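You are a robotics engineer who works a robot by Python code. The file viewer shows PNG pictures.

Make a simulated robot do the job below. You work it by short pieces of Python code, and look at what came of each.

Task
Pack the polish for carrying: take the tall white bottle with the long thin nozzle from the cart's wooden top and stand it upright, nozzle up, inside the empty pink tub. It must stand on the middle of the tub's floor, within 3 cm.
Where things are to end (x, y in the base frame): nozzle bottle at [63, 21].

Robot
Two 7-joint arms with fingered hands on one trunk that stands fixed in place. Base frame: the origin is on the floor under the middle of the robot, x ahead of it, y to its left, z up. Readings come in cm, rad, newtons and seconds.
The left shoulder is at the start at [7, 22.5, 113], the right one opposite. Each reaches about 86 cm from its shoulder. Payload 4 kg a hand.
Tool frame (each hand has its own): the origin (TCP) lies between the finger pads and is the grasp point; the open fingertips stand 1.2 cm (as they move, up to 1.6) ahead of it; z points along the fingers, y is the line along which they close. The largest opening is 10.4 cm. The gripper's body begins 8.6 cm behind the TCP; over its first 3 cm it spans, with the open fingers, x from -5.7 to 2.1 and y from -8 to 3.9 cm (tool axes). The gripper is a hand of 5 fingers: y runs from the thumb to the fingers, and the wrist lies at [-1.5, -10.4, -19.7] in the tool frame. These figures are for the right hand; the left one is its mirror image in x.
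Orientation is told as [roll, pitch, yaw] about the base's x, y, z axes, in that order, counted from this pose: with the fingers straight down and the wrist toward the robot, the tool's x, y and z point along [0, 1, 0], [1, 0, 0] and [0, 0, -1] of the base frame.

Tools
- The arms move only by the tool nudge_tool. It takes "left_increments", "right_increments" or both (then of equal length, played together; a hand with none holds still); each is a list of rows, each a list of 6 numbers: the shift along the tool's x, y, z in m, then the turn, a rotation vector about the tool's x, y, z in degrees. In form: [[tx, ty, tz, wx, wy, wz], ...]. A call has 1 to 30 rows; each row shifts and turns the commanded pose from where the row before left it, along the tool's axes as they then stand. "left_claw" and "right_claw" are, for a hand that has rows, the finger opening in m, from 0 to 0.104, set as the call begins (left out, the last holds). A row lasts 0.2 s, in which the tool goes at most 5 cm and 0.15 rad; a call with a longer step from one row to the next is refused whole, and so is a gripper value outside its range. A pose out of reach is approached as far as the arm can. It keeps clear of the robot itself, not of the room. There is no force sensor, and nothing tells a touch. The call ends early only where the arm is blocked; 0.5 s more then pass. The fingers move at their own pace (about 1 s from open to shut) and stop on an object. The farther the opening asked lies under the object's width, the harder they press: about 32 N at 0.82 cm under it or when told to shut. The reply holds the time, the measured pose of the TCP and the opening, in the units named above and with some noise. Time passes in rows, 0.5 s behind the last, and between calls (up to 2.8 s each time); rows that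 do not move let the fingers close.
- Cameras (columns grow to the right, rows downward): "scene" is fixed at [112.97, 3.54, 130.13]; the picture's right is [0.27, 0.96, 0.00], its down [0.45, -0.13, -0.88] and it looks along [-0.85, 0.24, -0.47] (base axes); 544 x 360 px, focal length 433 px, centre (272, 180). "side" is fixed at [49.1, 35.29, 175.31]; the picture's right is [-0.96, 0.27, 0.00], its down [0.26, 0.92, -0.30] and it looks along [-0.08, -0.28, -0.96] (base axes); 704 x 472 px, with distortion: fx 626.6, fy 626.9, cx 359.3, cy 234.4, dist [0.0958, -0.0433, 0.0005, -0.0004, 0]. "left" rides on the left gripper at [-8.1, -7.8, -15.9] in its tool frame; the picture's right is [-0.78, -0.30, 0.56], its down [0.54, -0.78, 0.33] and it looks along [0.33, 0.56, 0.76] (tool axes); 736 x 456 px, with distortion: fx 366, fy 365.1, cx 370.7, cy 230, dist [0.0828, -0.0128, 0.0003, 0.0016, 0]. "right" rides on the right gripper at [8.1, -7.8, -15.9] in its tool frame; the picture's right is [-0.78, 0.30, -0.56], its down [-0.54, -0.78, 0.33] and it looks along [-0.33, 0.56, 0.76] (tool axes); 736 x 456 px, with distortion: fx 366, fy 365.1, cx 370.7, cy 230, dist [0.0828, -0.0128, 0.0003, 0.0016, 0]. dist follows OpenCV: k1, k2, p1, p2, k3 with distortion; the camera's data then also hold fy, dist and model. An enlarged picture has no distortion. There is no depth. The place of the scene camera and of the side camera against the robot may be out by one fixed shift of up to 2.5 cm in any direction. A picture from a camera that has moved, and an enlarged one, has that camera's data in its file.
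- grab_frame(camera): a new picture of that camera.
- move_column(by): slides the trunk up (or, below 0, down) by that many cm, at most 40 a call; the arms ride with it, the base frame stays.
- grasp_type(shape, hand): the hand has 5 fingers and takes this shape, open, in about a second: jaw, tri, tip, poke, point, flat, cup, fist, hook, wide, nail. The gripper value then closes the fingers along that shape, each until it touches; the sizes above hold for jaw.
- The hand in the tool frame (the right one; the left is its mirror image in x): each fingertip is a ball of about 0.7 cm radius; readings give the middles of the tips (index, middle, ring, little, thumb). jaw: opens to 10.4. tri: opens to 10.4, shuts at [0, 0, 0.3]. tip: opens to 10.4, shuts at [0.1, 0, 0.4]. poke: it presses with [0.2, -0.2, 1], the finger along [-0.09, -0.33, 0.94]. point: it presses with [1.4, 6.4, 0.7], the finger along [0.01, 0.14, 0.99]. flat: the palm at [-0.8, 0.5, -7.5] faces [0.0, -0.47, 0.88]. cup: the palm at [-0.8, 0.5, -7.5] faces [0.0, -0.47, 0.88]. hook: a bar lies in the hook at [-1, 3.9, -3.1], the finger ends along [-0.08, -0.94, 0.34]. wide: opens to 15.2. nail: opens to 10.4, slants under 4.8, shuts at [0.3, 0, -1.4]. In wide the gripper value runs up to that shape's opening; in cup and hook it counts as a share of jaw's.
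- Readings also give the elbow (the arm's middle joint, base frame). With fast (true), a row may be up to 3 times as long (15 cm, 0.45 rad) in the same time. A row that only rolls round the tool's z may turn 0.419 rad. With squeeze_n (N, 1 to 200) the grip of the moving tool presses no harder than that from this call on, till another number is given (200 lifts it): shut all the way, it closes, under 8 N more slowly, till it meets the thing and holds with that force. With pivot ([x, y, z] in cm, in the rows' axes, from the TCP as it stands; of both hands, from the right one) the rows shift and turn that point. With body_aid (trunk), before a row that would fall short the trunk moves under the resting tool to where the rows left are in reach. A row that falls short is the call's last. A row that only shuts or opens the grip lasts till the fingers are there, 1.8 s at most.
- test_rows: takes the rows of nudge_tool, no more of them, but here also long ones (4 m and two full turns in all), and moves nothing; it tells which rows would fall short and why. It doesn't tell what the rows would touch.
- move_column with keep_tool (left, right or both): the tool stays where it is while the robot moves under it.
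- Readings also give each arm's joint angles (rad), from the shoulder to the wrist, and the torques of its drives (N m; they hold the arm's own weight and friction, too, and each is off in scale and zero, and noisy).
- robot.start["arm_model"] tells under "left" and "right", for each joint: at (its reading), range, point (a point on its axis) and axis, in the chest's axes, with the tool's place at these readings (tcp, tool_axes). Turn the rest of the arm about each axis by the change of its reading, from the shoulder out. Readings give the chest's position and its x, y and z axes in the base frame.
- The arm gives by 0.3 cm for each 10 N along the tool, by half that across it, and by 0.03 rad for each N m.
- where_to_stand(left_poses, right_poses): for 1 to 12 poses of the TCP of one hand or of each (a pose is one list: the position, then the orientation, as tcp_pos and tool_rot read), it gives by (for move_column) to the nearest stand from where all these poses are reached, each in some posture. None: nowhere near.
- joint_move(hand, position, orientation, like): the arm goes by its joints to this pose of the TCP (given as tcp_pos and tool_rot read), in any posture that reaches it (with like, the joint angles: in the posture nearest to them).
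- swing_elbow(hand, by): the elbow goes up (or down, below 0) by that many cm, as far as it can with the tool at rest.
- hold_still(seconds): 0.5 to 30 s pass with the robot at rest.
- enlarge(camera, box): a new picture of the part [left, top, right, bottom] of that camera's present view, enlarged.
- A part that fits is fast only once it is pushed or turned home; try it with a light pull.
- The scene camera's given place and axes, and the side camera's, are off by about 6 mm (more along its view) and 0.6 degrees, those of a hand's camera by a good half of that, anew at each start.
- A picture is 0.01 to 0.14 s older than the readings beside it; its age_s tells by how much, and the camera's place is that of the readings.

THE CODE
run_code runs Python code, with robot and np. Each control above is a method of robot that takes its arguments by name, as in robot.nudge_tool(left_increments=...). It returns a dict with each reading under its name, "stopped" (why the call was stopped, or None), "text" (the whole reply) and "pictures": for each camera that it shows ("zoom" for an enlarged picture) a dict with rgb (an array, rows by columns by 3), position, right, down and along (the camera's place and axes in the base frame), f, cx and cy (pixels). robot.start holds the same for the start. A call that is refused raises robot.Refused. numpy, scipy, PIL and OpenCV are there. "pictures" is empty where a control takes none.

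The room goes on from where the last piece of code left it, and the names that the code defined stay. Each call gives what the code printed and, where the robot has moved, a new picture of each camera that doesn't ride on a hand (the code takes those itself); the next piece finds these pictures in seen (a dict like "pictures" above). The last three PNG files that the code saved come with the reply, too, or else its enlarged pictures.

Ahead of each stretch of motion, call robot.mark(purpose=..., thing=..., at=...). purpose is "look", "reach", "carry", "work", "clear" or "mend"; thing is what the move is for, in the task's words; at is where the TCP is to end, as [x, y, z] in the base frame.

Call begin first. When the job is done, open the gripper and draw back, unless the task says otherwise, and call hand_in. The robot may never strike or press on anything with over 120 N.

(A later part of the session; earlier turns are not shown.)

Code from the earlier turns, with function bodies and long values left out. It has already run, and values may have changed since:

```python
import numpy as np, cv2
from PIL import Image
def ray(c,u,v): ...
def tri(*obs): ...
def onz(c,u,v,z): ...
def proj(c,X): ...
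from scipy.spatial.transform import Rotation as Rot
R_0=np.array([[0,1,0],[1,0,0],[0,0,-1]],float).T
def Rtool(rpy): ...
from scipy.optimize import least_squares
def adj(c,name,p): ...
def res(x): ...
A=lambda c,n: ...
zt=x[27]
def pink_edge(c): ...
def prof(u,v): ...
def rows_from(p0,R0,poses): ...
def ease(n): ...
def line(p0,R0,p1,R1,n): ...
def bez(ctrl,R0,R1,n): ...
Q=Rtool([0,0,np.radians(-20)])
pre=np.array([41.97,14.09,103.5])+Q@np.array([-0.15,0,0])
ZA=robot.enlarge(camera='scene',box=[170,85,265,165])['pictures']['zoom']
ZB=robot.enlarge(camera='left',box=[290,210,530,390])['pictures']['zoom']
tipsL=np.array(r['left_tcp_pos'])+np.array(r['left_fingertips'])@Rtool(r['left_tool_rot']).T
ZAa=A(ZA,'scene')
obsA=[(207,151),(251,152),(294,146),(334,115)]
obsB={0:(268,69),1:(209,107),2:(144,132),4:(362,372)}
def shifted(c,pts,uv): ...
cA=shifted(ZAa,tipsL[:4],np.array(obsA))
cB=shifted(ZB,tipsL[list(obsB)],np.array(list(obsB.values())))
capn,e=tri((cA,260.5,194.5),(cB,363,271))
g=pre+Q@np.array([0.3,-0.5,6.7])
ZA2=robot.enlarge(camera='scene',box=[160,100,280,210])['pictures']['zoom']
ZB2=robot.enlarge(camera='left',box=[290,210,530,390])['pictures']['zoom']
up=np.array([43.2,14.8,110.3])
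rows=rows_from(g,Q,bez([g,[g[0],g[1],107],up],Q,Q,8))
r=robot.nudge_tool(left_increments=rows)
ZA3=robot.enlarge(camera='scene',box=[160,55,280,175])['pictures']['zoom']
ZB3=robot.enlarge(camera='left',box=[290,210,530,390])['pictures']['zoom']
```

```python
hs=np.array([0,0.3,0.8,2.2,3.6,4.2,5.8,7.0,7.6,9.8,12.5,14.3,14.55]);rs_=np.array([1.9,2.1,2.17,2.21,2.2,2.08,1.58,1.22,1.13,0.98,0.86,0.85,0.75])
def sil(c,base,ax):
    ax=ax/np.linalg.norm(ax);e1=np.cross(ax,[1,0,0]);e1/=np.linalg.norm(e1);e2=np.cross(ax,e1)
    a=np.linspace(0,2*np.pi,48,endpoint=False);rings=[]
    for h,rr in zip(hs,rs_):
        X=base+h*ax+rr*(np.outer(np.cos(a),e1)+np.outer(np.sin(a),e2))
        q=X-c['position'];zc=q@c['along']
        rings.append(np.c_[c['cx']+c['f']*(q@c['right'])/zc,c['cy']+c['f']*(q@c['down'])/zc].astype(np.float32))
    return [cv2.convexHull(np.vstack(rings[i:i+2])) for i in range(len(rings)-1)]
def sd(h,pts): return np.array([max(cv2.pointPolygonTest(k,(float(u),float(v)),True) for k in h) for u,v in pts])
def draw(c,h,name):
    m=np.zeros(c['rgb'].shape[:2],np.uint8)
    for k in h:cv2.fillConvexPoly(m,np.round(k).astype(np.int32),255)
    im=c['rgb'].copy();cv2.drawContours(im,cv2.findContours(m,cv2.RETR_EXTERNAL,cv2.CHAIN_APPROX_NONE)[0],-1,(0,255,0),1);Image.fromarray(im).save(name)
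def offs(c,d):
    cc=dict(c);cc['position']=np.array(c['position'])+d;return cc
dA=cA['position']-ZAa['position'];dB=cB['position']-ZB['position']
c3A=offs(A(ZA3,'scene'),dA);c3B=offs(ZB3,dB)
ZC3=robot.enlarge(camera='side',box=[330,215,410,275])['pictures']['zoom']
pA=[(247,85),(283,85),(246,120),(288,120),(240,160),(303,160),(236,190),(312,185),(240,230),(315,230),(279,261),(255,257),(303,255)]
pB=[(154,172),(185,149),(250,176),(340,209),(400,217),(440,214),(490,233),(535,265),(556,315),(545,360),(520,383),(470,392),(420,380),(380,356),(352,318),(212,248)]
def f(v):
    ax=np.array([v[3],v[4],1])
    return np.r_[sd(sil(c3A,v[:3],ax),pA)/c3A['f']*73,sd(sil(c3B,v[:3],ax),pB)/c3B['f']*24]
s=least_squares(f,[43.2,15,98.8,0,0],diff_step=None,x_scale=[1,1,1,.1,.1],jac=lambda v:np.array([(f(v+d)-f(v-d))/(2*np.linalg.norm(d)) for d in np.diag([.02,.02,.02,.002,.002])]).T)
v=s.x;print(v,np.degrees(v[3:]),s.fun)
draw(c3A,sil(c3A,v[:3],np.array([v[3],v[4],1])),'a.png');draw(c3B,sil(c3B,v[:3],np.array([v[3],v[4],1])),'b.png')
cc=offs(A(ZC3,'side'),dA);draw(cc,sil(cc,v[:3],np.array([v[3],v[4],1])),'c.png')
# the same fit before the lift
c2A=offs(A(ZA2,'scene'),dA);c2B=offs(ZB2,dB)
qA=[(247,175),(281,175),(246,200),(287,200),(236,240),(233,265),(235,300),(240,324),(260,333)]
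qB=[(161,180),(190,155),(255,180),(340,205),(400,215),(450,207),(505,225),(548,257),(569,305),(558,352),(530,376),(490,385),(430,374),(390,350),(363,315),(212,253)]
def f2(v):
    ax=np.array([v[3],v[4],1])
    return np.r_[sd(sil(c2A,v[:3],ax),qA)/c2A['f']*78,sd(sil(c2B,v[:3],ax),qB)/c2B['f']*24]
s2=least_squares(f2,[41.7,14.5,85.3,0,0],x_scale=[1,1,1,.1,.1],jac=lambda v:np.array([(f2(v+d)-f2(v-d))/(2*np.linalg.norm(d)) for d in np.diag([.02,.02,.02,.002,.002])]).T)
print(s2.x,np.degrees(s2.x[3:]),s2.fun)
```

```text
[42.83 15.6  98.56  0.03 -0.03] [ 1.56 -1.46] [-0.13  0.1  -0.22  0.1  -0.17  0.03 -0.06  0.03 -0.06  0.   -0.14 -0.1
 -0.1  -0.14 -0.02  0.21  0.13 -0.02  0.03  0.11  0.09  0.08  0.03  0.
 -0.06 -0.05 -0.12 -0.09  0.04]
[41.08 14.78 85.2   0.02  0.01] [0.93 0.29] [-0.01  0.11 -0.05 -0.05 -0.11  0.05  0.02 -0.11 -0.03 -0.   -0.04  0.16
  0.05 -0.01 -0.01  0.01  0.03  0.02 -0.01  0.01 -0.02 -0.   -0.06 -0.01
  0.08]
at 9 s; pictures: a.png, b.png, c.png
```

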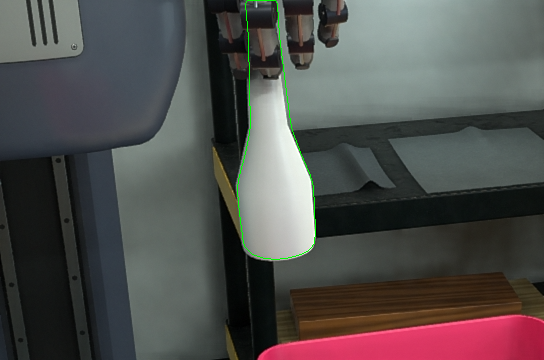

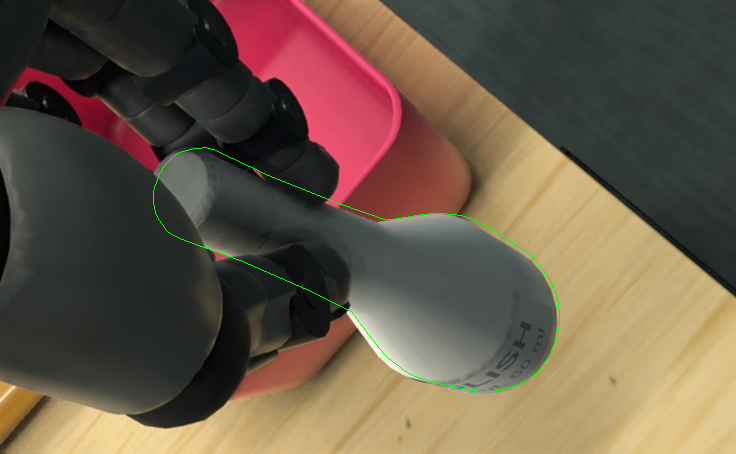

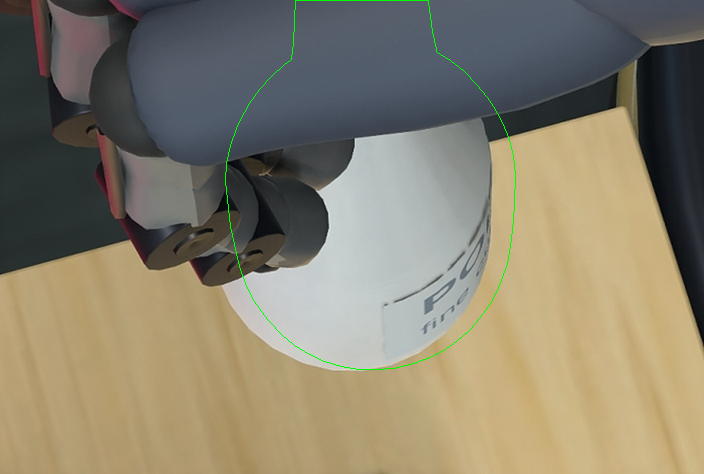

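```python
Q2=Rot.from_euler('xy',[-1.7,-0.6],degrees=True).as_matrix()@Q
put=np.array([63.2,20.45,97.25])
path=bez([up,[55,18.1,111.5],[put[0],put[1],113],[put[0],put[1],108],put+[0,0,0.9]],Q,Q2,15)
path=path[:-1]+[(put+[0,0,0.7],Q2),(put+[0,0,0.3],Q2),(put,Q2)]
for p,_ in path:print(p,'bottom',round(p[2]-11.7,1))
rows=rows_from(up,Q,path)
t=robot.test_rows(left_increments=rows);print(t['text'])
assert 'every row is in reach' in t['text'] and all(p[2]-11.7>98 for p,_ in path if p[0]<56)
robot.mark(purpose='carry',thing='tall white bottle with the long thin nozzle',at=[float(a) for a in put])
r=robot.nudge_tool(left_increments=rows)
print(r['text'])
ZA4=robot.enlarge(camera='scene',box=[215,120,375,290])['pictures']['zoom']
ZB4=robot.enlarge(camera='left',box=[290,210,530,390])['pictures']['zoom']
ZC4=robot.enlarge(camera='side',box=[100,220,400,450])['pictures']['zoom']
```

```text
[ 43.58  14.91 110.34] bottom 98.6
[ 44.63  15.2  110.45] bottom 98.7
[ 46.27  15.66 110.62] bottom 98.9
[ 48.38  16.25 110.84] bottom 99.1
[ 50.85  16.95 111.07] bottom 99.4
[ 53.6   17.72 111.23] bottom 99.5
[ 56.5   18.55 111.16] bottom 99.5
[ 59.39  19.36 110.52] bottom 98.8
[ 61.68  20.01 108.72] bottom 97.0
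[ 62.74  20.32 106.11] bottom 94.4
[ 63.08  20.42 103.55] bottom 91.9
[ 63.18  20.44 101.35] bottom 89.7
[63.2  20.45 99.65] bottom 87.9
[63.2  20.45 98.54] bottom 86.8
[63.2  20.45 97.95] bottom 86.2
[63.2  20.45 97.55] bottom 85.8
[63.2  20.45 97.25] bottom 85.6
every row is in reach
left fingertips at the last pose, as now bent (base frame): [[63.7, 19.7, 96.8], [64.6, 21.1, 96.9], [64.3, 22.9, 97.2], [65.1, 24.4, 98.4], [62.0, 21.0, 97.0]]
clock: 12.5
left_tcp_pos: [63.16, 20.46, 97.27]
left_tool_rot: [-0.024, -0.019, -0.352]
left_width: 0.0
left_shape: jaw
left_fingertips: [[-0.59, 0.23, 0.41], [1.06, 0.15, 0.38], [2.73, 0.4, 0.18], [4.25, 0.63, -1.36], [0.22, -0.46, 0.4]]
left_joint angles: [-0.941, 2.468, 0.735, 1.623, 1.761, -0.559, 0.51]
left_joint torques: [15.35, 4.47, 7.07, -4.08, -0.16, 0.74, -0.08]
left_elbow: [29.25, 42.11, 127.45]
right_tcp_pos: [60.92, -5.01, 110.02]
right_tool_rot: [0.0, -0.001, 0.0]
right_width: 10.36
right_shape: jaw
right_fingertips: [[0.56, 5.84, 0.33], [-1.1, 5.88, 0.47], [-2.8, 5.88, 0.01], [-4.24, 5.69, -1.84], [-0.05, -5.96, 0.2]]
right_joint angles: [1.459, 0.225, -0.859, 1.517, 0.757, -1.899, 0.873]
right_joint torques: [16.43, 0.01, 6.99, 0.92, -0.84, 0.38, 0.08]
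right_elbow: [39.51, -28.47, 110.58]
left joints allow a turn about the tool's z of: [1.047, -0.873]
trunk travel left (down, up): [-62.5, 31.5]
chest position: [0.1, -0.01, 112.99]
chest axes: [[1.0, 0.0, -0.0001], [0.0, 1.0, -0.0001], [0.0001, 0.0001, 1.0]]
at 13 s; pictures: scene, side, 042_zoom.png, 043_zoom.png, 044_zoom.png
```

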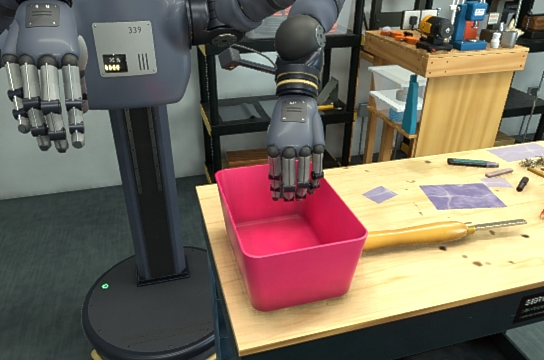

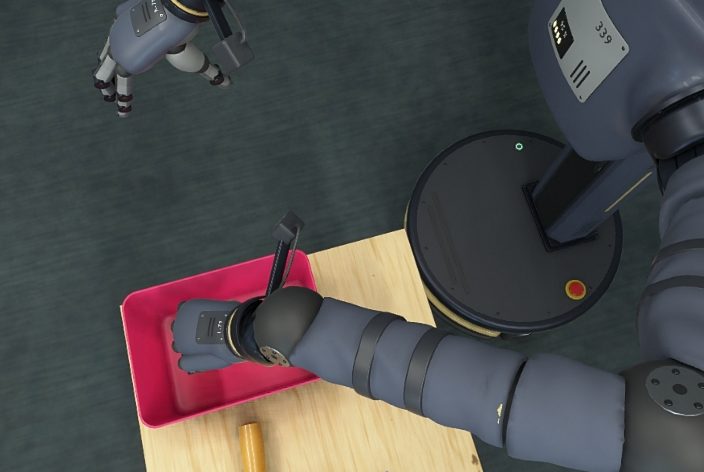

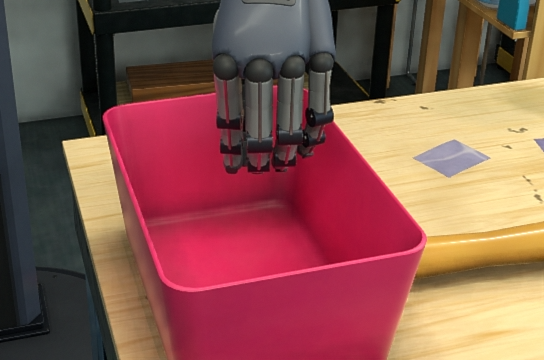

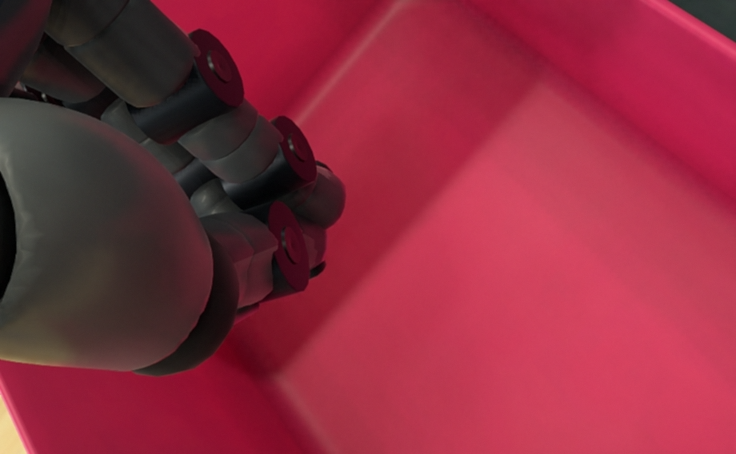

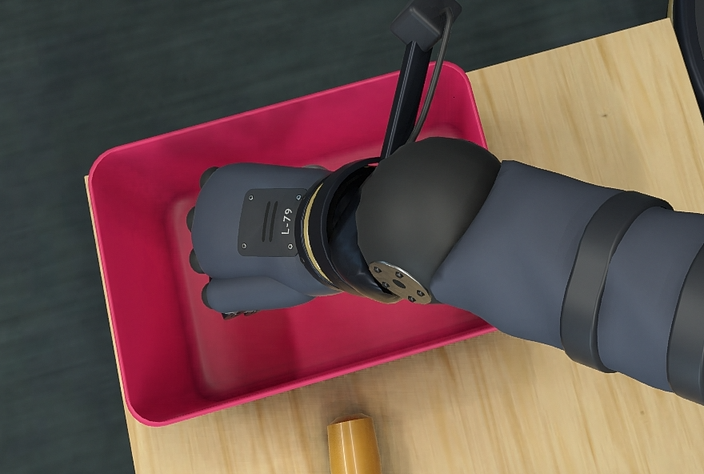

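```python
L4=robot.grab_frame(camera='left')['pictures']['left'];R4=robot.grab_frame(camera='right')['pictures']['right']
Image.fromarray(L4['rgb']).save('a.png');Image.fromarray(R4['rgb']).save('b.png')
zz=robot.enlarge(camera='scene',box=[60,130,420,360])['pictures']['zoom'];Image.fromarray(zz['rgb']).resize((1088,720)).save('c.png')
```

```text
at 14 s; pictures: a.png, b.png, c.png
```

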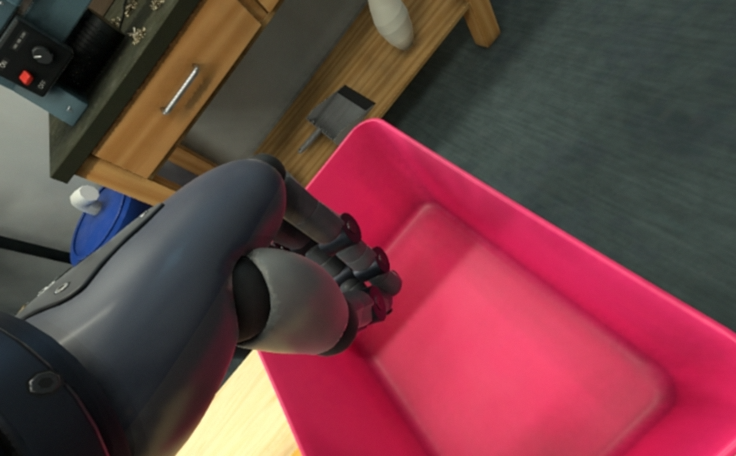

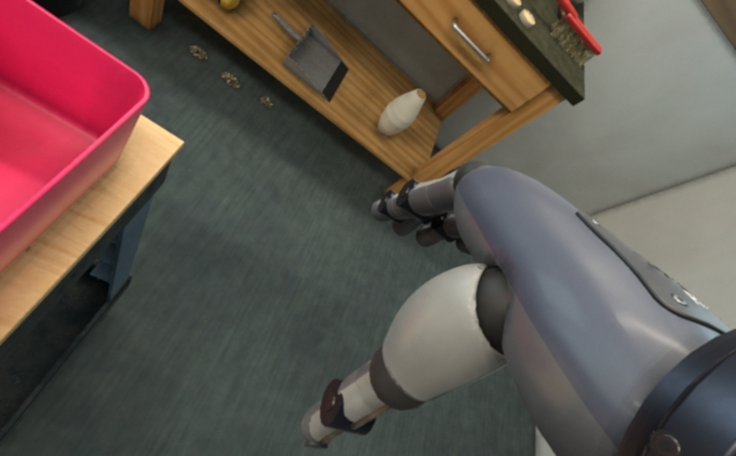

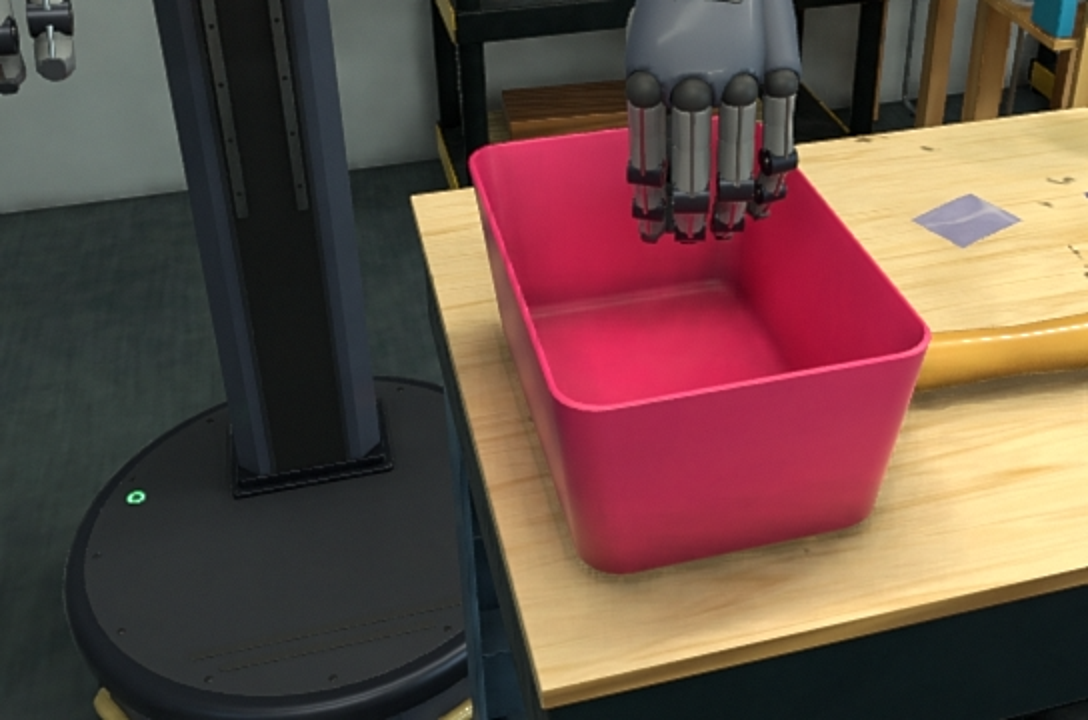

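```python
a=robot.enlarge(camera='side',box=[290,220,530,472])
b=robot.enlarge(camera='side',box=[400,100,704,472])
c=robot.enlarge(camera='scene',box=[270,120,544,360])
```

```text
at 14 s; pictures: 049_zoom.png, 050_zoom.png, 051_zoom.png
```

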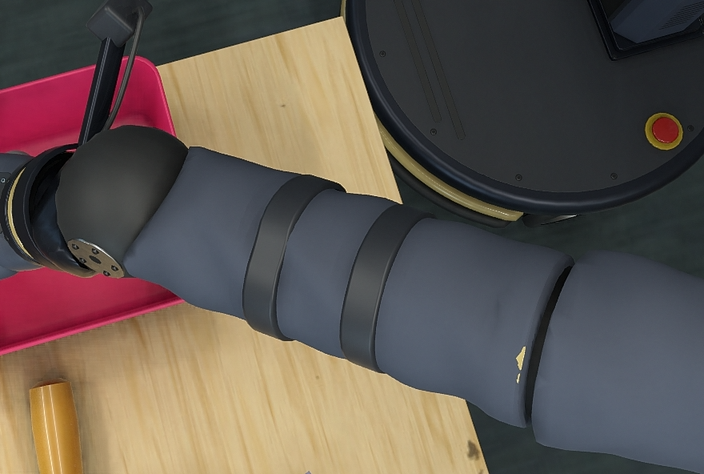

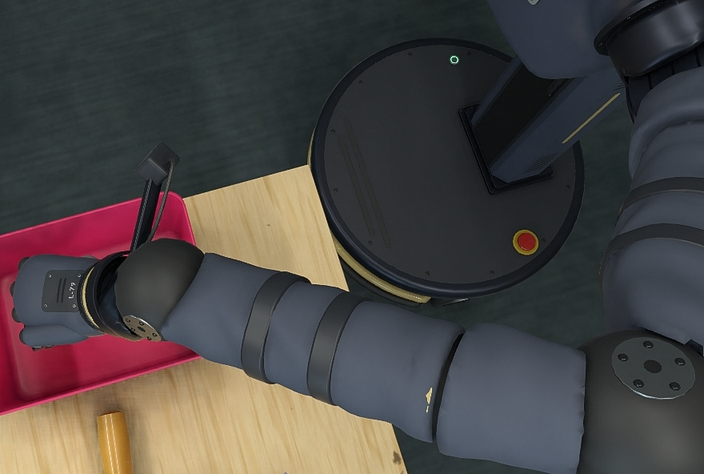

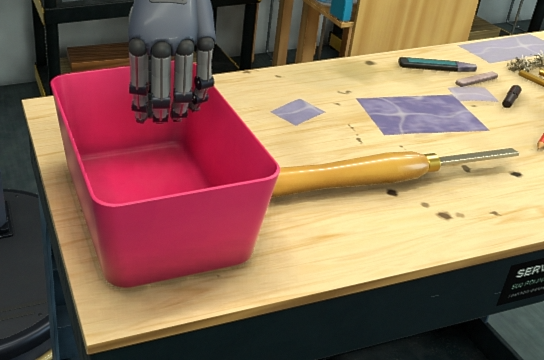

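```python
lk=np.array([45,40,111.0])
path=bez([put,put+[0,0,14],[55,30,112],lk],Q2,Q,13)
rows=rows_from(put,Q2,path)
t=robot.test_rows(left_increments=rows);print(t['text'])
assert 'every row is in reach' in t['text']
robot.mark(purpose='mend',thing='tall white bottle with the long thin nozzle',at=[float(a) for a in lk])
r=robot.nudge_tool(left_increments=rows,left_claw=0.08)
print(r['text'])
L5=robot.grab_frame(camera='left')['pictures']['left'];Image.fromarray(L5['rgb']).save('a.png')
```

```text
every row is in reach
left fingertips at the last pose, as now bent (base frame): [[45.1, 39.2, 110.6], [45.7, 40.9, 110.6], [46.4, 42.4, 110.9], [47.1, 43.8, 112.2], [44.8, 40.2, 110.8]]
clock: 16.7
left_tcp_pos: [45.05, 39.85, 110.98]
left_tool_rot: [0.0, -0.005, -0.349]
left_width: 7.94
left_shape: jaw
left_fingertips: [[-0.51, 4.67, 0.43], [1.18, 4.65, 0.32], [2.8, 4.69, -0.03], [4.26, 4.97, -1.52], [-0.08, -4.77, 0.27]]
left_joint angles: [-0.22, 1.677, 0.717, 1.901, 1.794, -1.347, 0.086]
left_joint torques: [7.08, 14.35, 7.58, -2.42, 0.0, 0.8, -0.05]
left_elbow: [9.35, 55.49, 117.17]
right_tcp_pos: [60.92, -4.99, 110.02]
right_tool_rot: [0.0, -0.001, 0.0]
right_width: 10.36
right_shape: jaw
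right_fingertips: [[0.56, 5.84, 0.33], [-1.1, 5.88, 0.47], [-2.8, 5.88, 0.01], [-4.24, 5.69, -1.84], [-0.05, -5.96, 0.2]]
right_joint angles: [1.459, 0.225, -0.859, 1.517, 0.757, -1.899, 0.873]
right_joint torques: [16.41, -0.14, 6.94, 1.54, -0.89, 0.38, 0.09]
right_elbow: [39.51, -28.47, 110.58]
left joints allow a turn about the tool's z of: [2.443, -3.142]
trunk travel left (down, up): [-62.5, 31.5]
chest position: [0.09, -0.0, 112.99]
chest axes: [[1.0, 0.0, -0.0001], [0.0, 1.0, -0.0002], [0.0001, 0.0002, 1.0]]
at 17 s; pictures: scene, side, a.png
```

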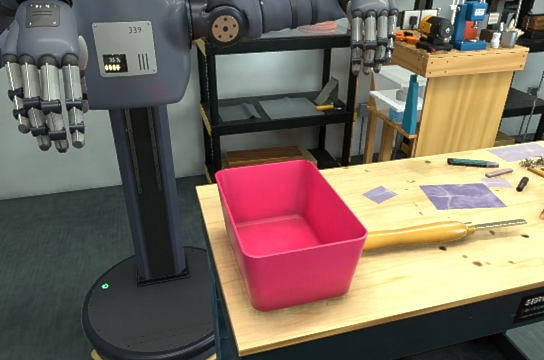

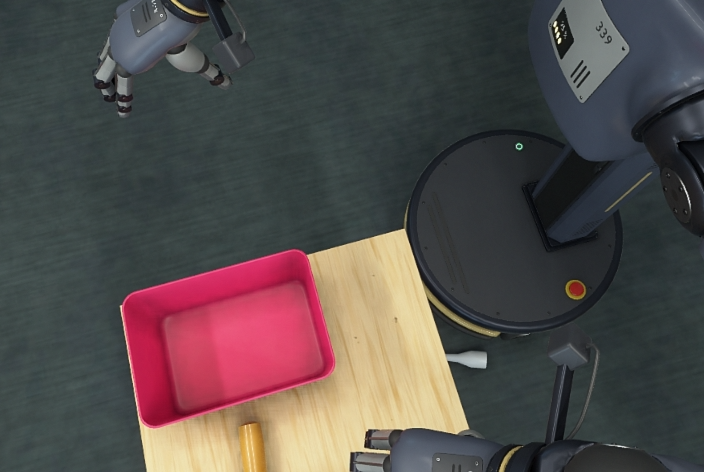

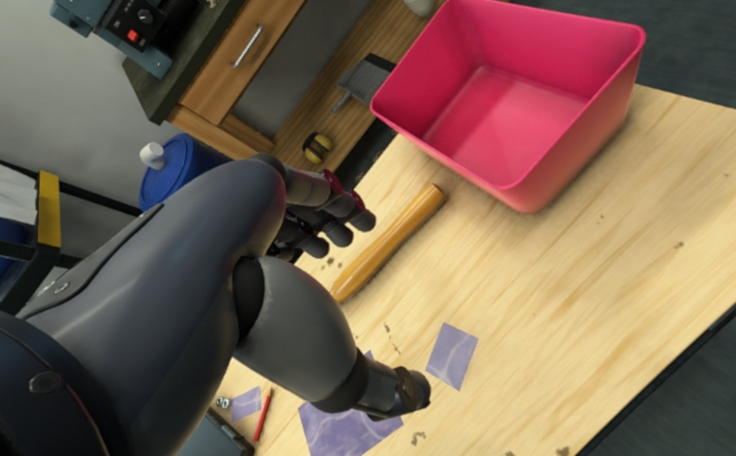

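```python
ZF=robot.enlarge(camera='side',box=[415,310,535,400])['pictures']['zoom']
ZF2=robot.enlarge(camera='side',box=[380,240,640,440])['pictures']['zoom']
S5=A(seen['side'],'side')
print(onz(S5,487,360,2.2),onz(S5,446,357,2.2),onz(S5,465,358,2.2))
for uv in [(406,225),(425,290),(470,325),(520,333),(570,320),(622,235),(520,130)]:print(uv,onz(S5,*uv,15),onz(S5,*uv,20),onz(S5,*uv,25))
for uv in [(404,230),(446,357),(467,420)]:print('edge',onz(S5,*uv,zt))
```

```text
[12.69 27.7   2.2 ] [23.01 24.04  2.2 ] [18.18 25.65  2.2 ]
(406, 225) [ 24.47 -10.9   15.  ] [25.29 -9.43 20.  ] [26.1  -7.96 25.  ]
(425, 290) [24.93  7.32 15.  ] [25.72  8.22 20.  ] [26.52  9.12 25.  ]
(470, 325) [16.71 18.98 15.  ] [17.76 19.51 20.  ] [18.82 20.04 25.  ]
(520, 333) [ 5.31 24.2  15.  ] [ 6.73 24.57 20.  ] [ 8.14 24.94 25.  ]
(570, 320) [-7.85 24.42 15.  ] [-6.02 24.78 20.  ] [-4.19 25.14 25.  ]
(622, 235) [-28.99   7.07  15.  ] [-26.5    7.98  20.  ] [-24.01   8.88  25.  ]
(520, 130) [-14.05 -28.87  15.  ] [-12.03 -26.83  20.  ] [-10.  -24.8  25. ]
edge [36.42 10.45 85.34]
edge [36.22 29.77 85.34]
edge [36.13 38.4  85.34]
at 17 s; pictures: 056_zoom.png, 057_zoom.png
```

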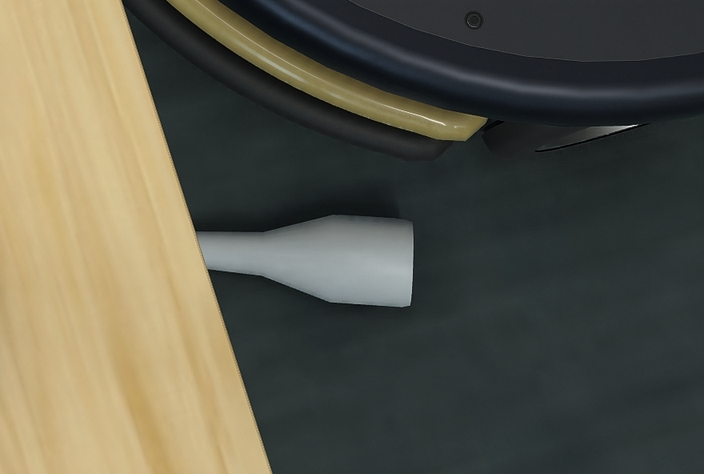

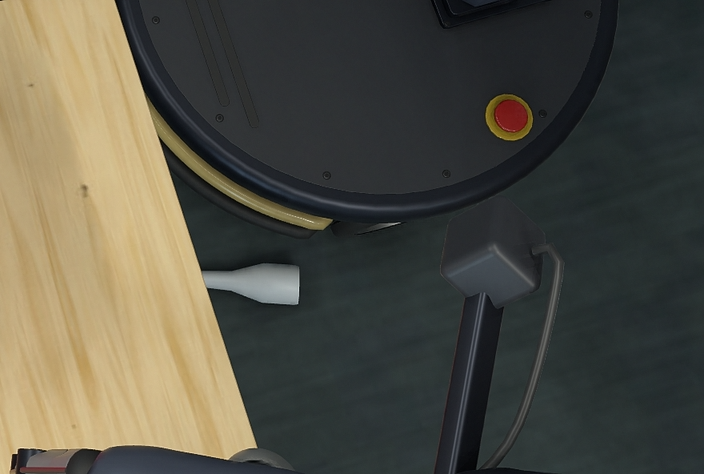

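```python
Sc5=A(seen['scene'],'scene')
print('LED',tri((Sc5,105,286),(S5,519,146)))
ZP=robot.enlarge(camera='scene',box=[70,230,265,360])['pictures']['zoom']
ZQ=robot.enlarge(camera='side',box=[390,115,640,350])['pictures']['zoom']
ZT=robot.enlarge(camera='right',box=[0,130,230,456])['pictures']['zoom']
for uv in [(385,168),(420,155),(372,165),(200,185)]:print(uv,onz(Sc5,*uv,0))
```

```text
LED (array([ -6.97, -19.3 ,  28.09]), [0.11, 0.11])
(385, 168) [-109.31  145.16    0.  ]
(420, 155) [-120.87  178.68    0.  ]
(372, 165) [-115.56  138.97    0.  ]
(200, 185) [-118.5    25.13    0.  ]
at 17 s; pictures: 058_zoom.png, 059_zoom.png, 060_zoom.png
```

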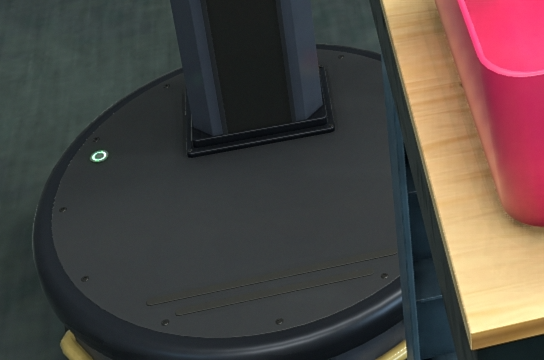

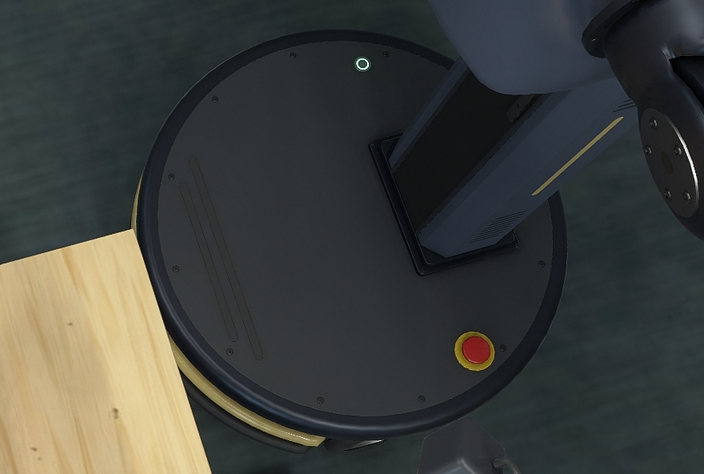

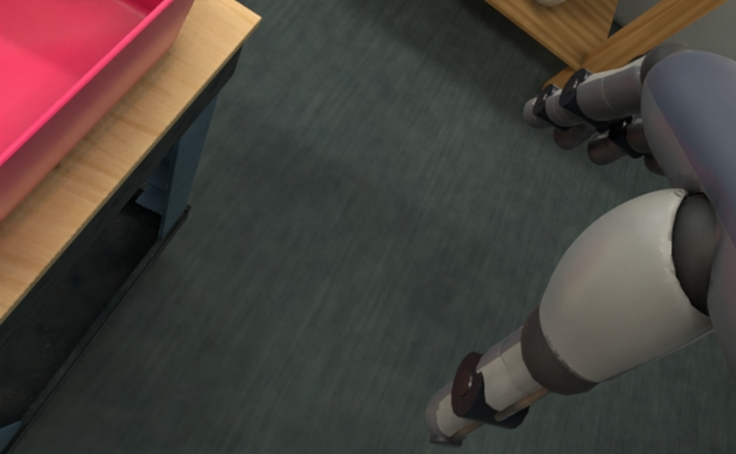

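```python
ZQa=A(ZQ,'side');ZFa=A(ZF,'side')
for z in (24,26,28):
    pts=np.array([onz(ZQa,u,v,z)[:2] for u,v in [(136,220),(160,130),(240,55),(340,29),(430,46),(566,240),(545,335),(470,413),(370,438),(260,412),(180,345)]])
    s=least_squares(lambda c:np.linalg.norm(pts-c[:2],axis=1)-c[2],[0,0,26]);print(z,s.x,s.fun)
for z in (3,6,10,14):print('bumper',z,[(onz(ZFa,u,v,z)[:2],np.linalg.norm(onz(ZFa,u,v,z)[:2]).round(1)) for u,v in [(430,160),(250,100),(465,140),(250,70)]])
pF=[(197,232),(208,270),(263,232),(263,276),(333,215),(332,302),(408,219),(405,307),(413,262),(300,222),(298,290)]
def f3(v):
    ax=np.array([np.cos(v[2]),np.sin(v[2]),1e-3]);return sd(sil(ZFa,np.array([v[0],v[1],2.2]),ax),pF)/ZFa['f']*178
s3=least_squares(f3,[12.7,27.7,-0.34],jac=lambda v:np.array([(f3(v+d)-f3(v-d))/(2*np.linalg.norm(d)) for d in np.diag([.03,.03,.003])]).T);print(s3.x,np.degrees(s3.x[2]),s3.fun)
b0=np.array([*s3.x[:2],2.2]);bax=np.array([np.cos(s3.x[2]),np.sin(s3.x[2]),0])
def to_rpy(R): return [float(a) for a in Rot.from_matrix(R@R_0.T).as_euler('xyz')]
def graspR(bax,out,lean):
    z=np.array([0,0,-1.]);R=np.c_[bax,np.cross(z,bax),z]
    # out: wrist leans away from the base (to -y tool); lean: wrist leans to the neck (+x tool)
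    return R@Rot.from_euler('x',-out,degrees=True).as_matrix()@Rot.from_euler('y',-lean,degrees=True).as_matrix()
for out in (0,10,20,30):
  for lean in (0,15):
    R=graspR(bax,out,lean);p=b0+2.3*bax+[0,0,-0.5]
    w=p+R@[1.5,-10.4,-19.7]
    print(out,lean,'wrist',w,robot.where_to_stand(left_poses=[[*map(float,p),*to_rpy(R)]])['text'])
```

```text
24 [ 0.21 -0.75 26.69] [ 0.12 -0.08 -0.36  0.05  0.39 -0.15 -0.13  0.07 -0.    0.04  0.06]
26 [ 0.88 -0.26 26.34] [ 0.11 -0.07 -0.35  0.05  0.38 -0.16 -0.13  0.07 -0.    0.04  0.05]
28 [ 1.55  0.23 25.98] [ 0.11 -0.07 -0.35  0.04  0.38 -0.15 -0.13  0.07 -0.    0.05  0.05]
bumper 3 [(array([10.42, 23.01]), np.float64(25.3)), (array([18.34, 17.58]), np.float64(25.4)), (array([ 8.36, 22.53]), np.float64(24.0)), (array([17.85, 16.11]), np.float64(24.0))]
bumper 6 [(array([11.12, 23.23]), np.float64(25.8)), (array([18.9, 17.9]), np.float64(26.0)), (array([ 9.09, 22.76]), np.float64(24.5)), (array([18.42, 16.45]), np.float64(24.7))]
bumper 10 [(array([12.06, 23.54]), np.float64(26.4)), (array([19.65, 18.33]), np.float64(26.9)), (array([10.07, 23.08]), np.float64(25.2)), (array([19.18, 16.91]), np.float64(25.6))]
bumper 14 [(array([12.99, 23.84]), np.float64(27.1)), (array([20.39, 18.76]), np.float64(27.7)), (array([11.05, 23.39]), np.float64(25.9)), (array([19.94, 17.38]), np.float64(26.5))]
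[13.01 27.6  -0.33] -19.06919552014695 [ 0.02  0.    0.04  0.06 -0.04 -0.05 -0.18 -0.19  0.16 -0.08 -0.05]
0 0 wrist [19.99 36.18 21.4 ] by: None
0 15 wrist [24.77 34.53 20.34] by: None
10 0 wrist [21.06 39.27 19.29] by: None
10 15 wrist [25.77 37.44 18.25] by: None
20 0 wrist [21.99 41.96 16.65] by: None
20 15 wrist [26.64 39.97 15.66] by: None
30 0 wrist [22.76 44.18 13.56] by: None
30 15 wrist [27.35 42.03 12.64] by: None
at 17 s; pictures: scene, side
```

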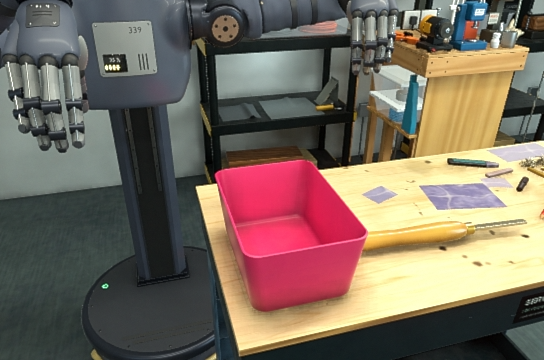

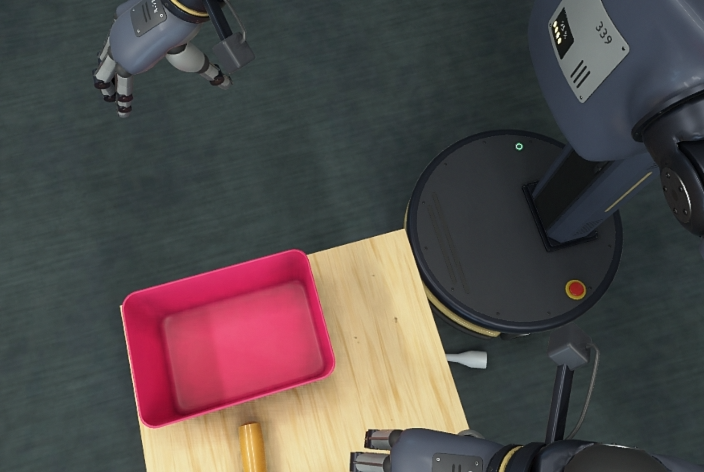

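```python
def wts(p,R,hand='left'):
    return robot.where_to_stand(**{hand+'_poses':[[*map(float,p),*to_rpy(R)]]})['text']
R=graspR(bax,20,0)
for p in ([15,27,40],[15,27,20],[15,27,10],[15,27,5],[17,32,2],[18,36,2],[20,42,2],[20,42,10],[20,42,20],[20,42,35]):
    print(p,wts(p,R))
cur=(lk,Q)
for p in ([15,27,2],[20,42,2],[20,42,35]):
    print(robot.test_rows(left_increments=rows_from(*cur,[([20,42,100],Rtool([0,0,np.radians(-100)])),(p,R)]))['text'])
```

```text
[15, 27, 40] by: -20.0
[15, 27, 20] by: None
[15, 27, 10] by: None
[15, 27, 5] by: None
[17, 32, 2] by: -60.0
[18, 36, 2] by: -60.0
[20, 42, 2] by: -60.0
[20, 42, 10] by: -60.0
[20, 42, 20] by: -50.0
[20, 42, 35] by: -30.0
left hand would fall short: row 2 (row 2: the arm is stretched; short by 36.8 cm and 0.14 rad; no clear posture reaches the last pose from here; with body_aid the robot looks for a place from which the rows are in reach)
left fingertips at the last pose, as now bent (base frame): [[13.0, 22.9, 3.3], [14.6, 22.4, 3.3], [16.3, 21.9, 3.6], [17.8, 21.7, 5.1], [16.5, 31.2, 0.1]]
left hand would fall short: row 2 (row 2: the arm is stretched; short by 41.6 cm and 0.157 rad; the last pose is in reach with the trunk moved by -55.0 cm; with body_aid the robot looks for a place from which the rows are in reach)
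left fingertips at the last pose, as now bent (base frame): [[18.0, 37.9, 3.3], [19.6, 37.4, 3.3], [21.3, 36.9, 3.6], [22.8, 36.7, 5.1], [21.5, 46.2, 0.1]]
left hand would fall short: row 2 (row 2: the arm is stretched; short by 10.9 cm and 0.052 rad; the last pose is in reach with the trunk moved by -20.0 cm; with body_aid the robot looks for a place from which the rows are in reach)
left fingertips at the last pose, as now bent (base frame): [[18.0, 37.9, 36.3], [19.6, 37.4, 36.3], [21.3, 36.9, 36.6], [22.8, 36.7, 38.1], [21.5, 46.2, 33.1]]
at 17 s; pictures: scene, side
```

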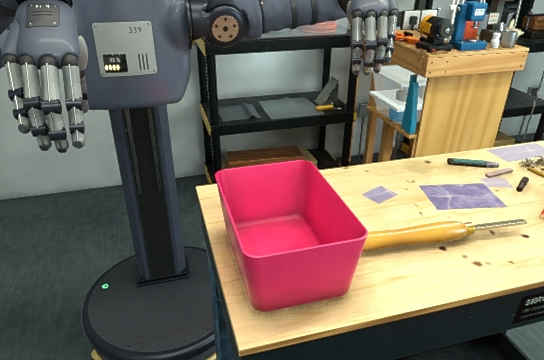

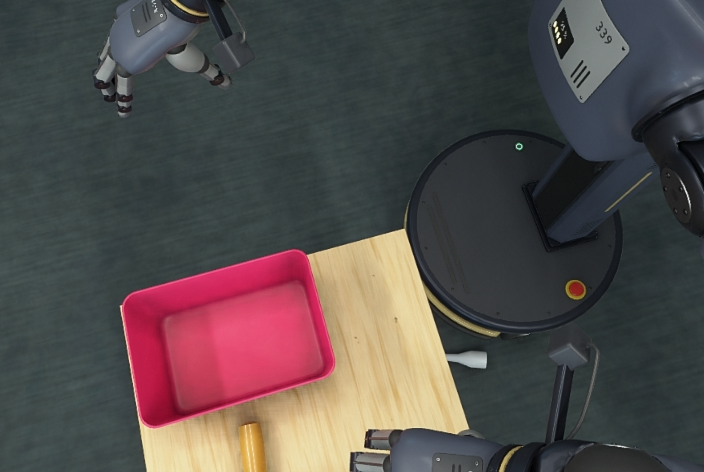

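```python
import time
def ok(p,R): return 'None' not in wts(p,R)
def minoff(p,R):
    u=np.array([p[0],p[1],0]);u/=np.linalg.norm(u)
    if ok(p,R):return 0.0
    lo,hi=0,8
    if not ok(p+hi*u,R):return None
    for _ in range(4):
        m=(lo+hi)/2
        if ok(p+m*u,R):hi=m
        else:lo=m
    return hi
t0=time.time()
for s_ in (2.3,11):
  for out in (10,20,35):
    p=b0+s_*bax+[0,0,-0.3]
    print(s_,out,round(np.linalg.norm(p[:2]),1),minoff(p,graspR(bax,out,0)),round(time.time()-t0))
```

```text
2.3 10 30.8 2.5 1
2.3 20 30.8 2.5 1
2.3 35 30.8 1.5 2
11 10 33.5 0.0 2
11 20 33.5 0.0 2
11 35 33.5 0.0 3
at 17 s; pictures: scene, side
```

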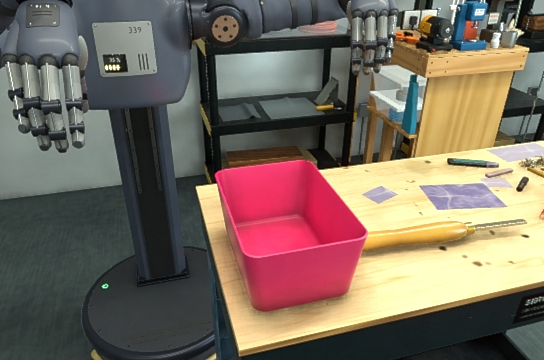

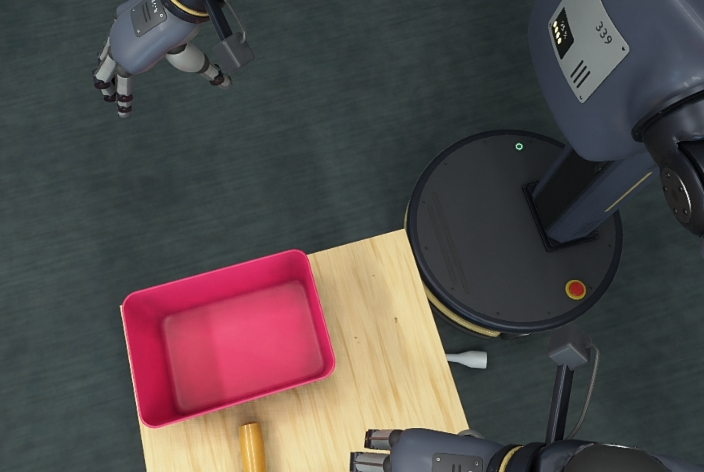

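```python
Qf=graspR(bax,5,5)
print(to_rpy(Qf))
gap=np.array([20,36,82.0])
path=bez([lk,[20,40,113],[20,37,108],gap],Q,Qf,20)
rows=rows_from(lk,Q,path)
for p,R in path:
    pts=[p+R@np.array(c) for c in ([5.8,6.5,1.1],[-2.4,6.5,1.1],[5.8,-6,1.1],[-2.4,-6,1.1],[5.8,-6,-13],[5.2,-10.4,-19.7])]
    print(p,'xmax',round(max(c[0] for c in pts),1))
print(np.linalg.norm(np.array(rows)[:,:3],axis=1).max(),np.radians(np.linalg.norm(np.array(rows)[:,3:],axis=1).max()))
t=robot.test_rows(left_increments=rows);print(t['text'])
assert 'every row is in reach' in t['text']
robot.mark(purpose='mend',thing='tall white bottle with the long thin nozzle',at=[23.5,24.0,1.5])
r=robot.nudge_tool(left_increments=rows,left_claw=0.045)
print(r['text'])
L6=robot.grab_frame(camera='left')['pictures']['left'];Image.fromarray(L6['rgb']).save('a.png')
```

```text
[-0.08726646259971638, -0.08726646259971638, -1.9036165743280131]
[ 44.65  40.   111.03] xmax 52.8
[ 43.64  40.   111.1 ] xmax 51.9
[ 42.04  39.99 111.21] xmax 50.4
[ 39.93  39.95 111.32] xmax 48.4
[ 37.38  39.89 111.39] xmax 46.0
[ 34.46  39.77 111.35] xmax 43.1
[ 31.27  39.57 111.08] xmax 39.9
[ 27.93  39.25 110.34] xmax 36.5
[ 24.8   38.77 108.72] xmax 33.1
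[ 22.48  38.18 105.99] xmax 30.5
[ 21.18  37.63 102.63] xmax 28.7
[20.54 37.19 99.14] xmax 27.5
[20.23 36.85 95.74] xmax 26.6
[20.09 36.58 92.54] xmax 26.9
[20.03 36.38 89.63] xmax 27.9
[20.01 36.23 87.08] xmax 28.8
[20.   36.13 84.97] xmax 29.5
[20.   36.06 83.37] xmax 30.0
[20.   36.01 82.35] xmax 30.3
[20. 36. 82.] xmax 30.4
0.03643034776256658 0.11677510570528242
every row is in reach
left fingertips at the last pose, as now bent (base frame): [[17.9, 31.8, 82.1], [19.5, 31.2, 82.0], [21.2, 30.7, 82.2], [22.7, 30.1, 83.6], [21.6, 40.5, 81.3]]
clock: 21.2
left_tcp_pos: [20.11, 36.0, 82.02]
left_tool_rot: [-0.09, -0.088, -1.904]
left_width: 4.57
left_shape: jaw
left_fingertips: [[-0.6, 2.99, 0.41], [1.11, 2.86, 0.34], [2.84, 3.13, 0.1], [4.27, 3.21, -1.28], [0.03, -3.1, 0.3]]
left_joint angles: [-0.784, 1.014, 0.642, 2.161, 1.859, -1.751, -1.585]
left_joint torques: [1.23, 8.76, 5.33, 1.44, 0.7, -0.03, -0.1]
left_elbow: [-3.55, 51.04, 100.4]
right_tcp_pos: [60.91, -5.0, 110.02]
right_tool_rot: [0.0, -0.001, 0.0]
right_width: 10.36
right_shape: jaw
right_fingertips: [[0.56, 5.84, 0.33], [-1.1, 5.88, 0.47], [-2.8, 5.88, 0.01], [-4.24, 5.69, -1.84], [-0.05, -5.96, 0.2]]
right_joint angles: [1.459, 0.225, -0.859, 1.518, 0.757, -1.899, 0.873]
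right_joint torques: [16.33, -0.21, 6.93, 1.17, -0.83, 0.4, 0.05]
right_elbow: [39.02, -28.51, 110.7]
left joints allow a turn about the tool's z of: [2.094, -1.396]
trunk travel left (down, up): [-62.5, 31.5]
chest position: [0.02, 0.02, 113.14]
chest axes: [[1.0, 0.0, -0.0001], [0.0, 1.0, -0.0002], [0.0001, 0.0002, 1.0]]
at 21 s; pictures: scene, side, a.png
```

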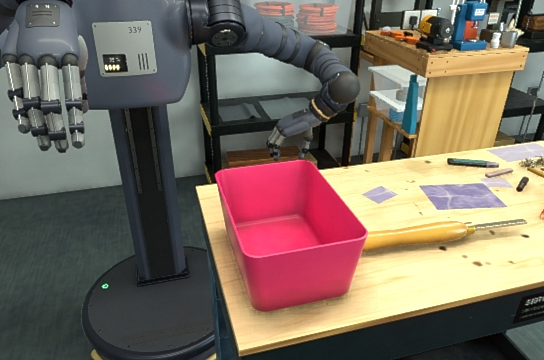

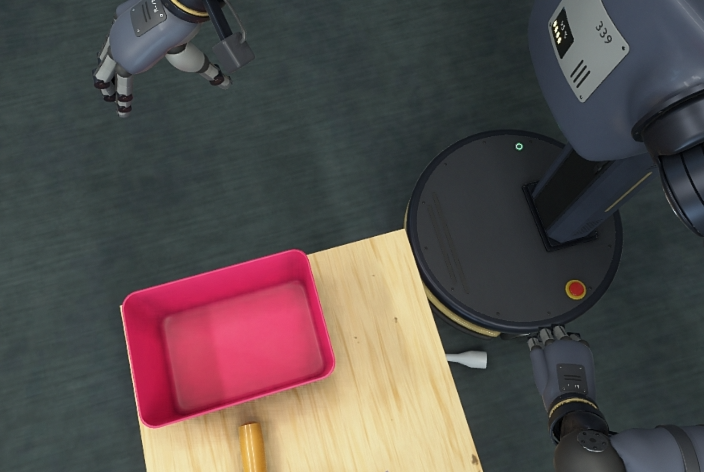

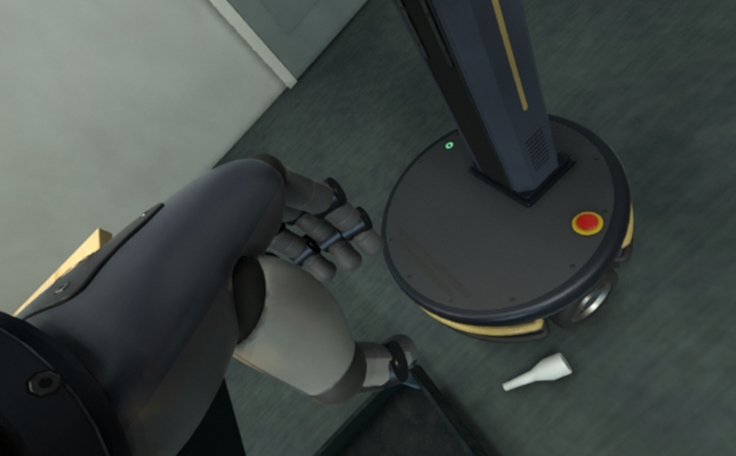

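```python
ZB6=robot.enlarge(camera='left',box=[400,290,620,440])['pictures']['zoom']
L6b=offs(L6,np.zeros(3))
print('cap',onz(L6,504,387,1),'bottom',onz(L6,565,362,2.5))
for z in (12,16,20,25):print('shelf',z,onz(L6,420,364,z),onz(L6,497,455,z))
for s_ in (2.3,3.0):
  for out in (5,15,25,35):
    for lean in (0,15):
        p=b0+s_*bax+[0,0,-0.3]
        print(s_,out,lean,round(np.linalg.norm(p[:2]),1),minoff(p,graspR(bax,out,lean)))
```

```text
cap [25.67 23.42  1.  ] bottom [11.95 28.42  2.5 ]
shelf 12 [35.85 10.38 12.  ] [34.58 33.29 12.  ]
shelf 16 [34.96 12.09 16.  ] [33.75 33.93 16.  ]
shelf 20 [34.08 13.8  20.  ] [32.93 34.58 20.  ]
shelf 25 [32.97 15.93 25.  ] [31.89 35.38 25.  ]
2.3 5 0 30.8 2.5
2.3 5 15 30.8 2.0
2.3 15 0 30.8 1.5
2.3 15 15 30.8 1.5
2.3 25 0 30.8 1.0
2.3 25 15 30.8 1.0
2.3 35 0 30.8 0.5
2.3 35 15 30.8 0.5
3.0 5 0 31.0 2.0
3.0 5 15 31.0 2.0
3.0 15 0 31.0 1.5
3.0 15 15 31.0 1.0
3.0 25 0 31.0 0.5
3.0 25 15 31.0 1.0
3.0 35 0 31.0 0.0
3.0 35 15 31.0 0.5
at 21 s; pictures: scene, side, 110_zoom.png
```

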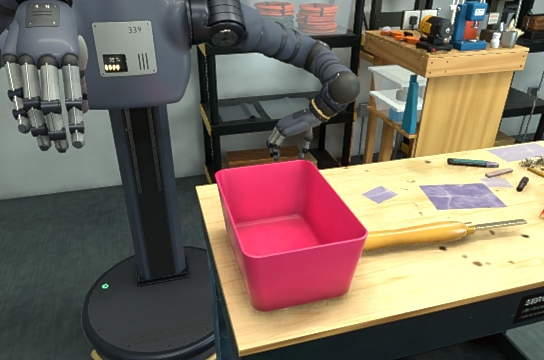

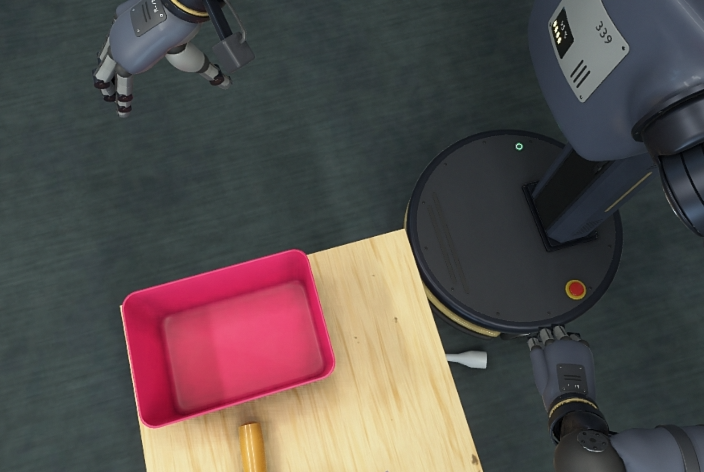

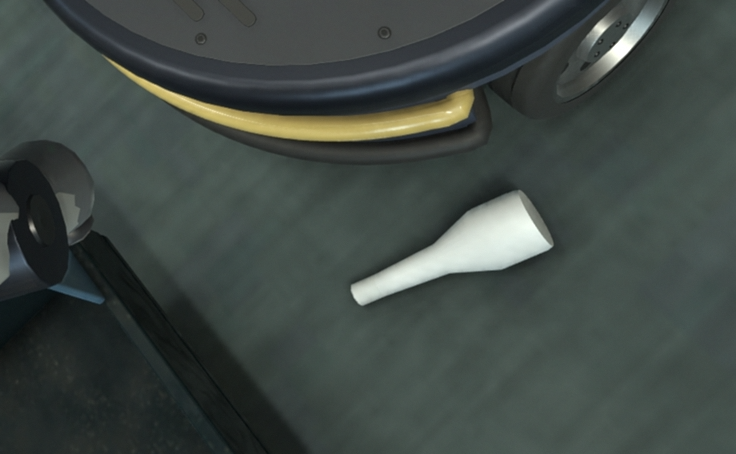

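```python
robot.mark(purpose='mend',thing='tall white bottle with the long thin nozzle',at=[20.0,36.0,22.0])
r=robot.move_column(by=-40);print(r['stopped'],r['left_tcp_pos'],r['right_tcp_pos'],r['left_elbow'])
if r['stopped'] is None:
    r=robot.move_column(by=-20)
print(r['text'])
L7=robot.grab_frame(camera='left')['pictures']['left'];Image.fromarray(L7['rgb']).save('a.png')
```

```text
None [20.37, 36.01, 42.11] [60.83, -4.84, 70.1] [-3.19, 51.09, 60.58]
clock: 29.8
left_tcp_pos: [20.26, 35.91, 22.17]
left_tool_rot: [-0.09, -0.088, -1.904]
left_width: 4.57
left_shape: jaw
left_fingertips: [[-0.6, 2.99, 0.41], [1.11, 2.86, 0.34], [2.84, 3.13, 0.1], [4.27, 3.21, -1.28], [0.03, -3.1, 0.3]]
left_joint angles: [-0.799, 1.026, 0.648, 2.161, 1.868, -1.737, -1.587]
left_joint torques: [1.53, 9.15, 5.41, 1.11, 0.71, -0.03, -0.1]
left_elbow: [-3.16, 51.25, 40.82]
right_tcp_pos: [60.8, -4.9, 49.93]
right_tool_rot: [0.0, -0.001, 0.0]
right_width: 10.36
right_shape: jaw
right_fingertips: [[0.56, 5.84, 0.33], [-1.1, 5.88, 0.47], [-2.8, 5.88, 0.01], [-4.24, 5.69, -1.84], [-0.05, -5.96, 0.2]]
right_joint angles: [1.459, 0.225, -0.859, 1.52, 0.757, -1.901, 0.873]
right_joint torques: [16.07, 0.2, 6.92, 1.71, -0.86, 0.45, 0.14]
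right_elbow: [39.32, -28.62, 50.55]
trunk travel left (down, up): [-2.5, 91.5]
chest position: [-0.06, -0.01, 52.94]
chest axes: [[1.0, 0.0, -0.0002], [0.0, 1.0, -0.0002], [0.0002, 0.0002, 1.0]]
at 30 s; pictures: scene, side, a.png
```

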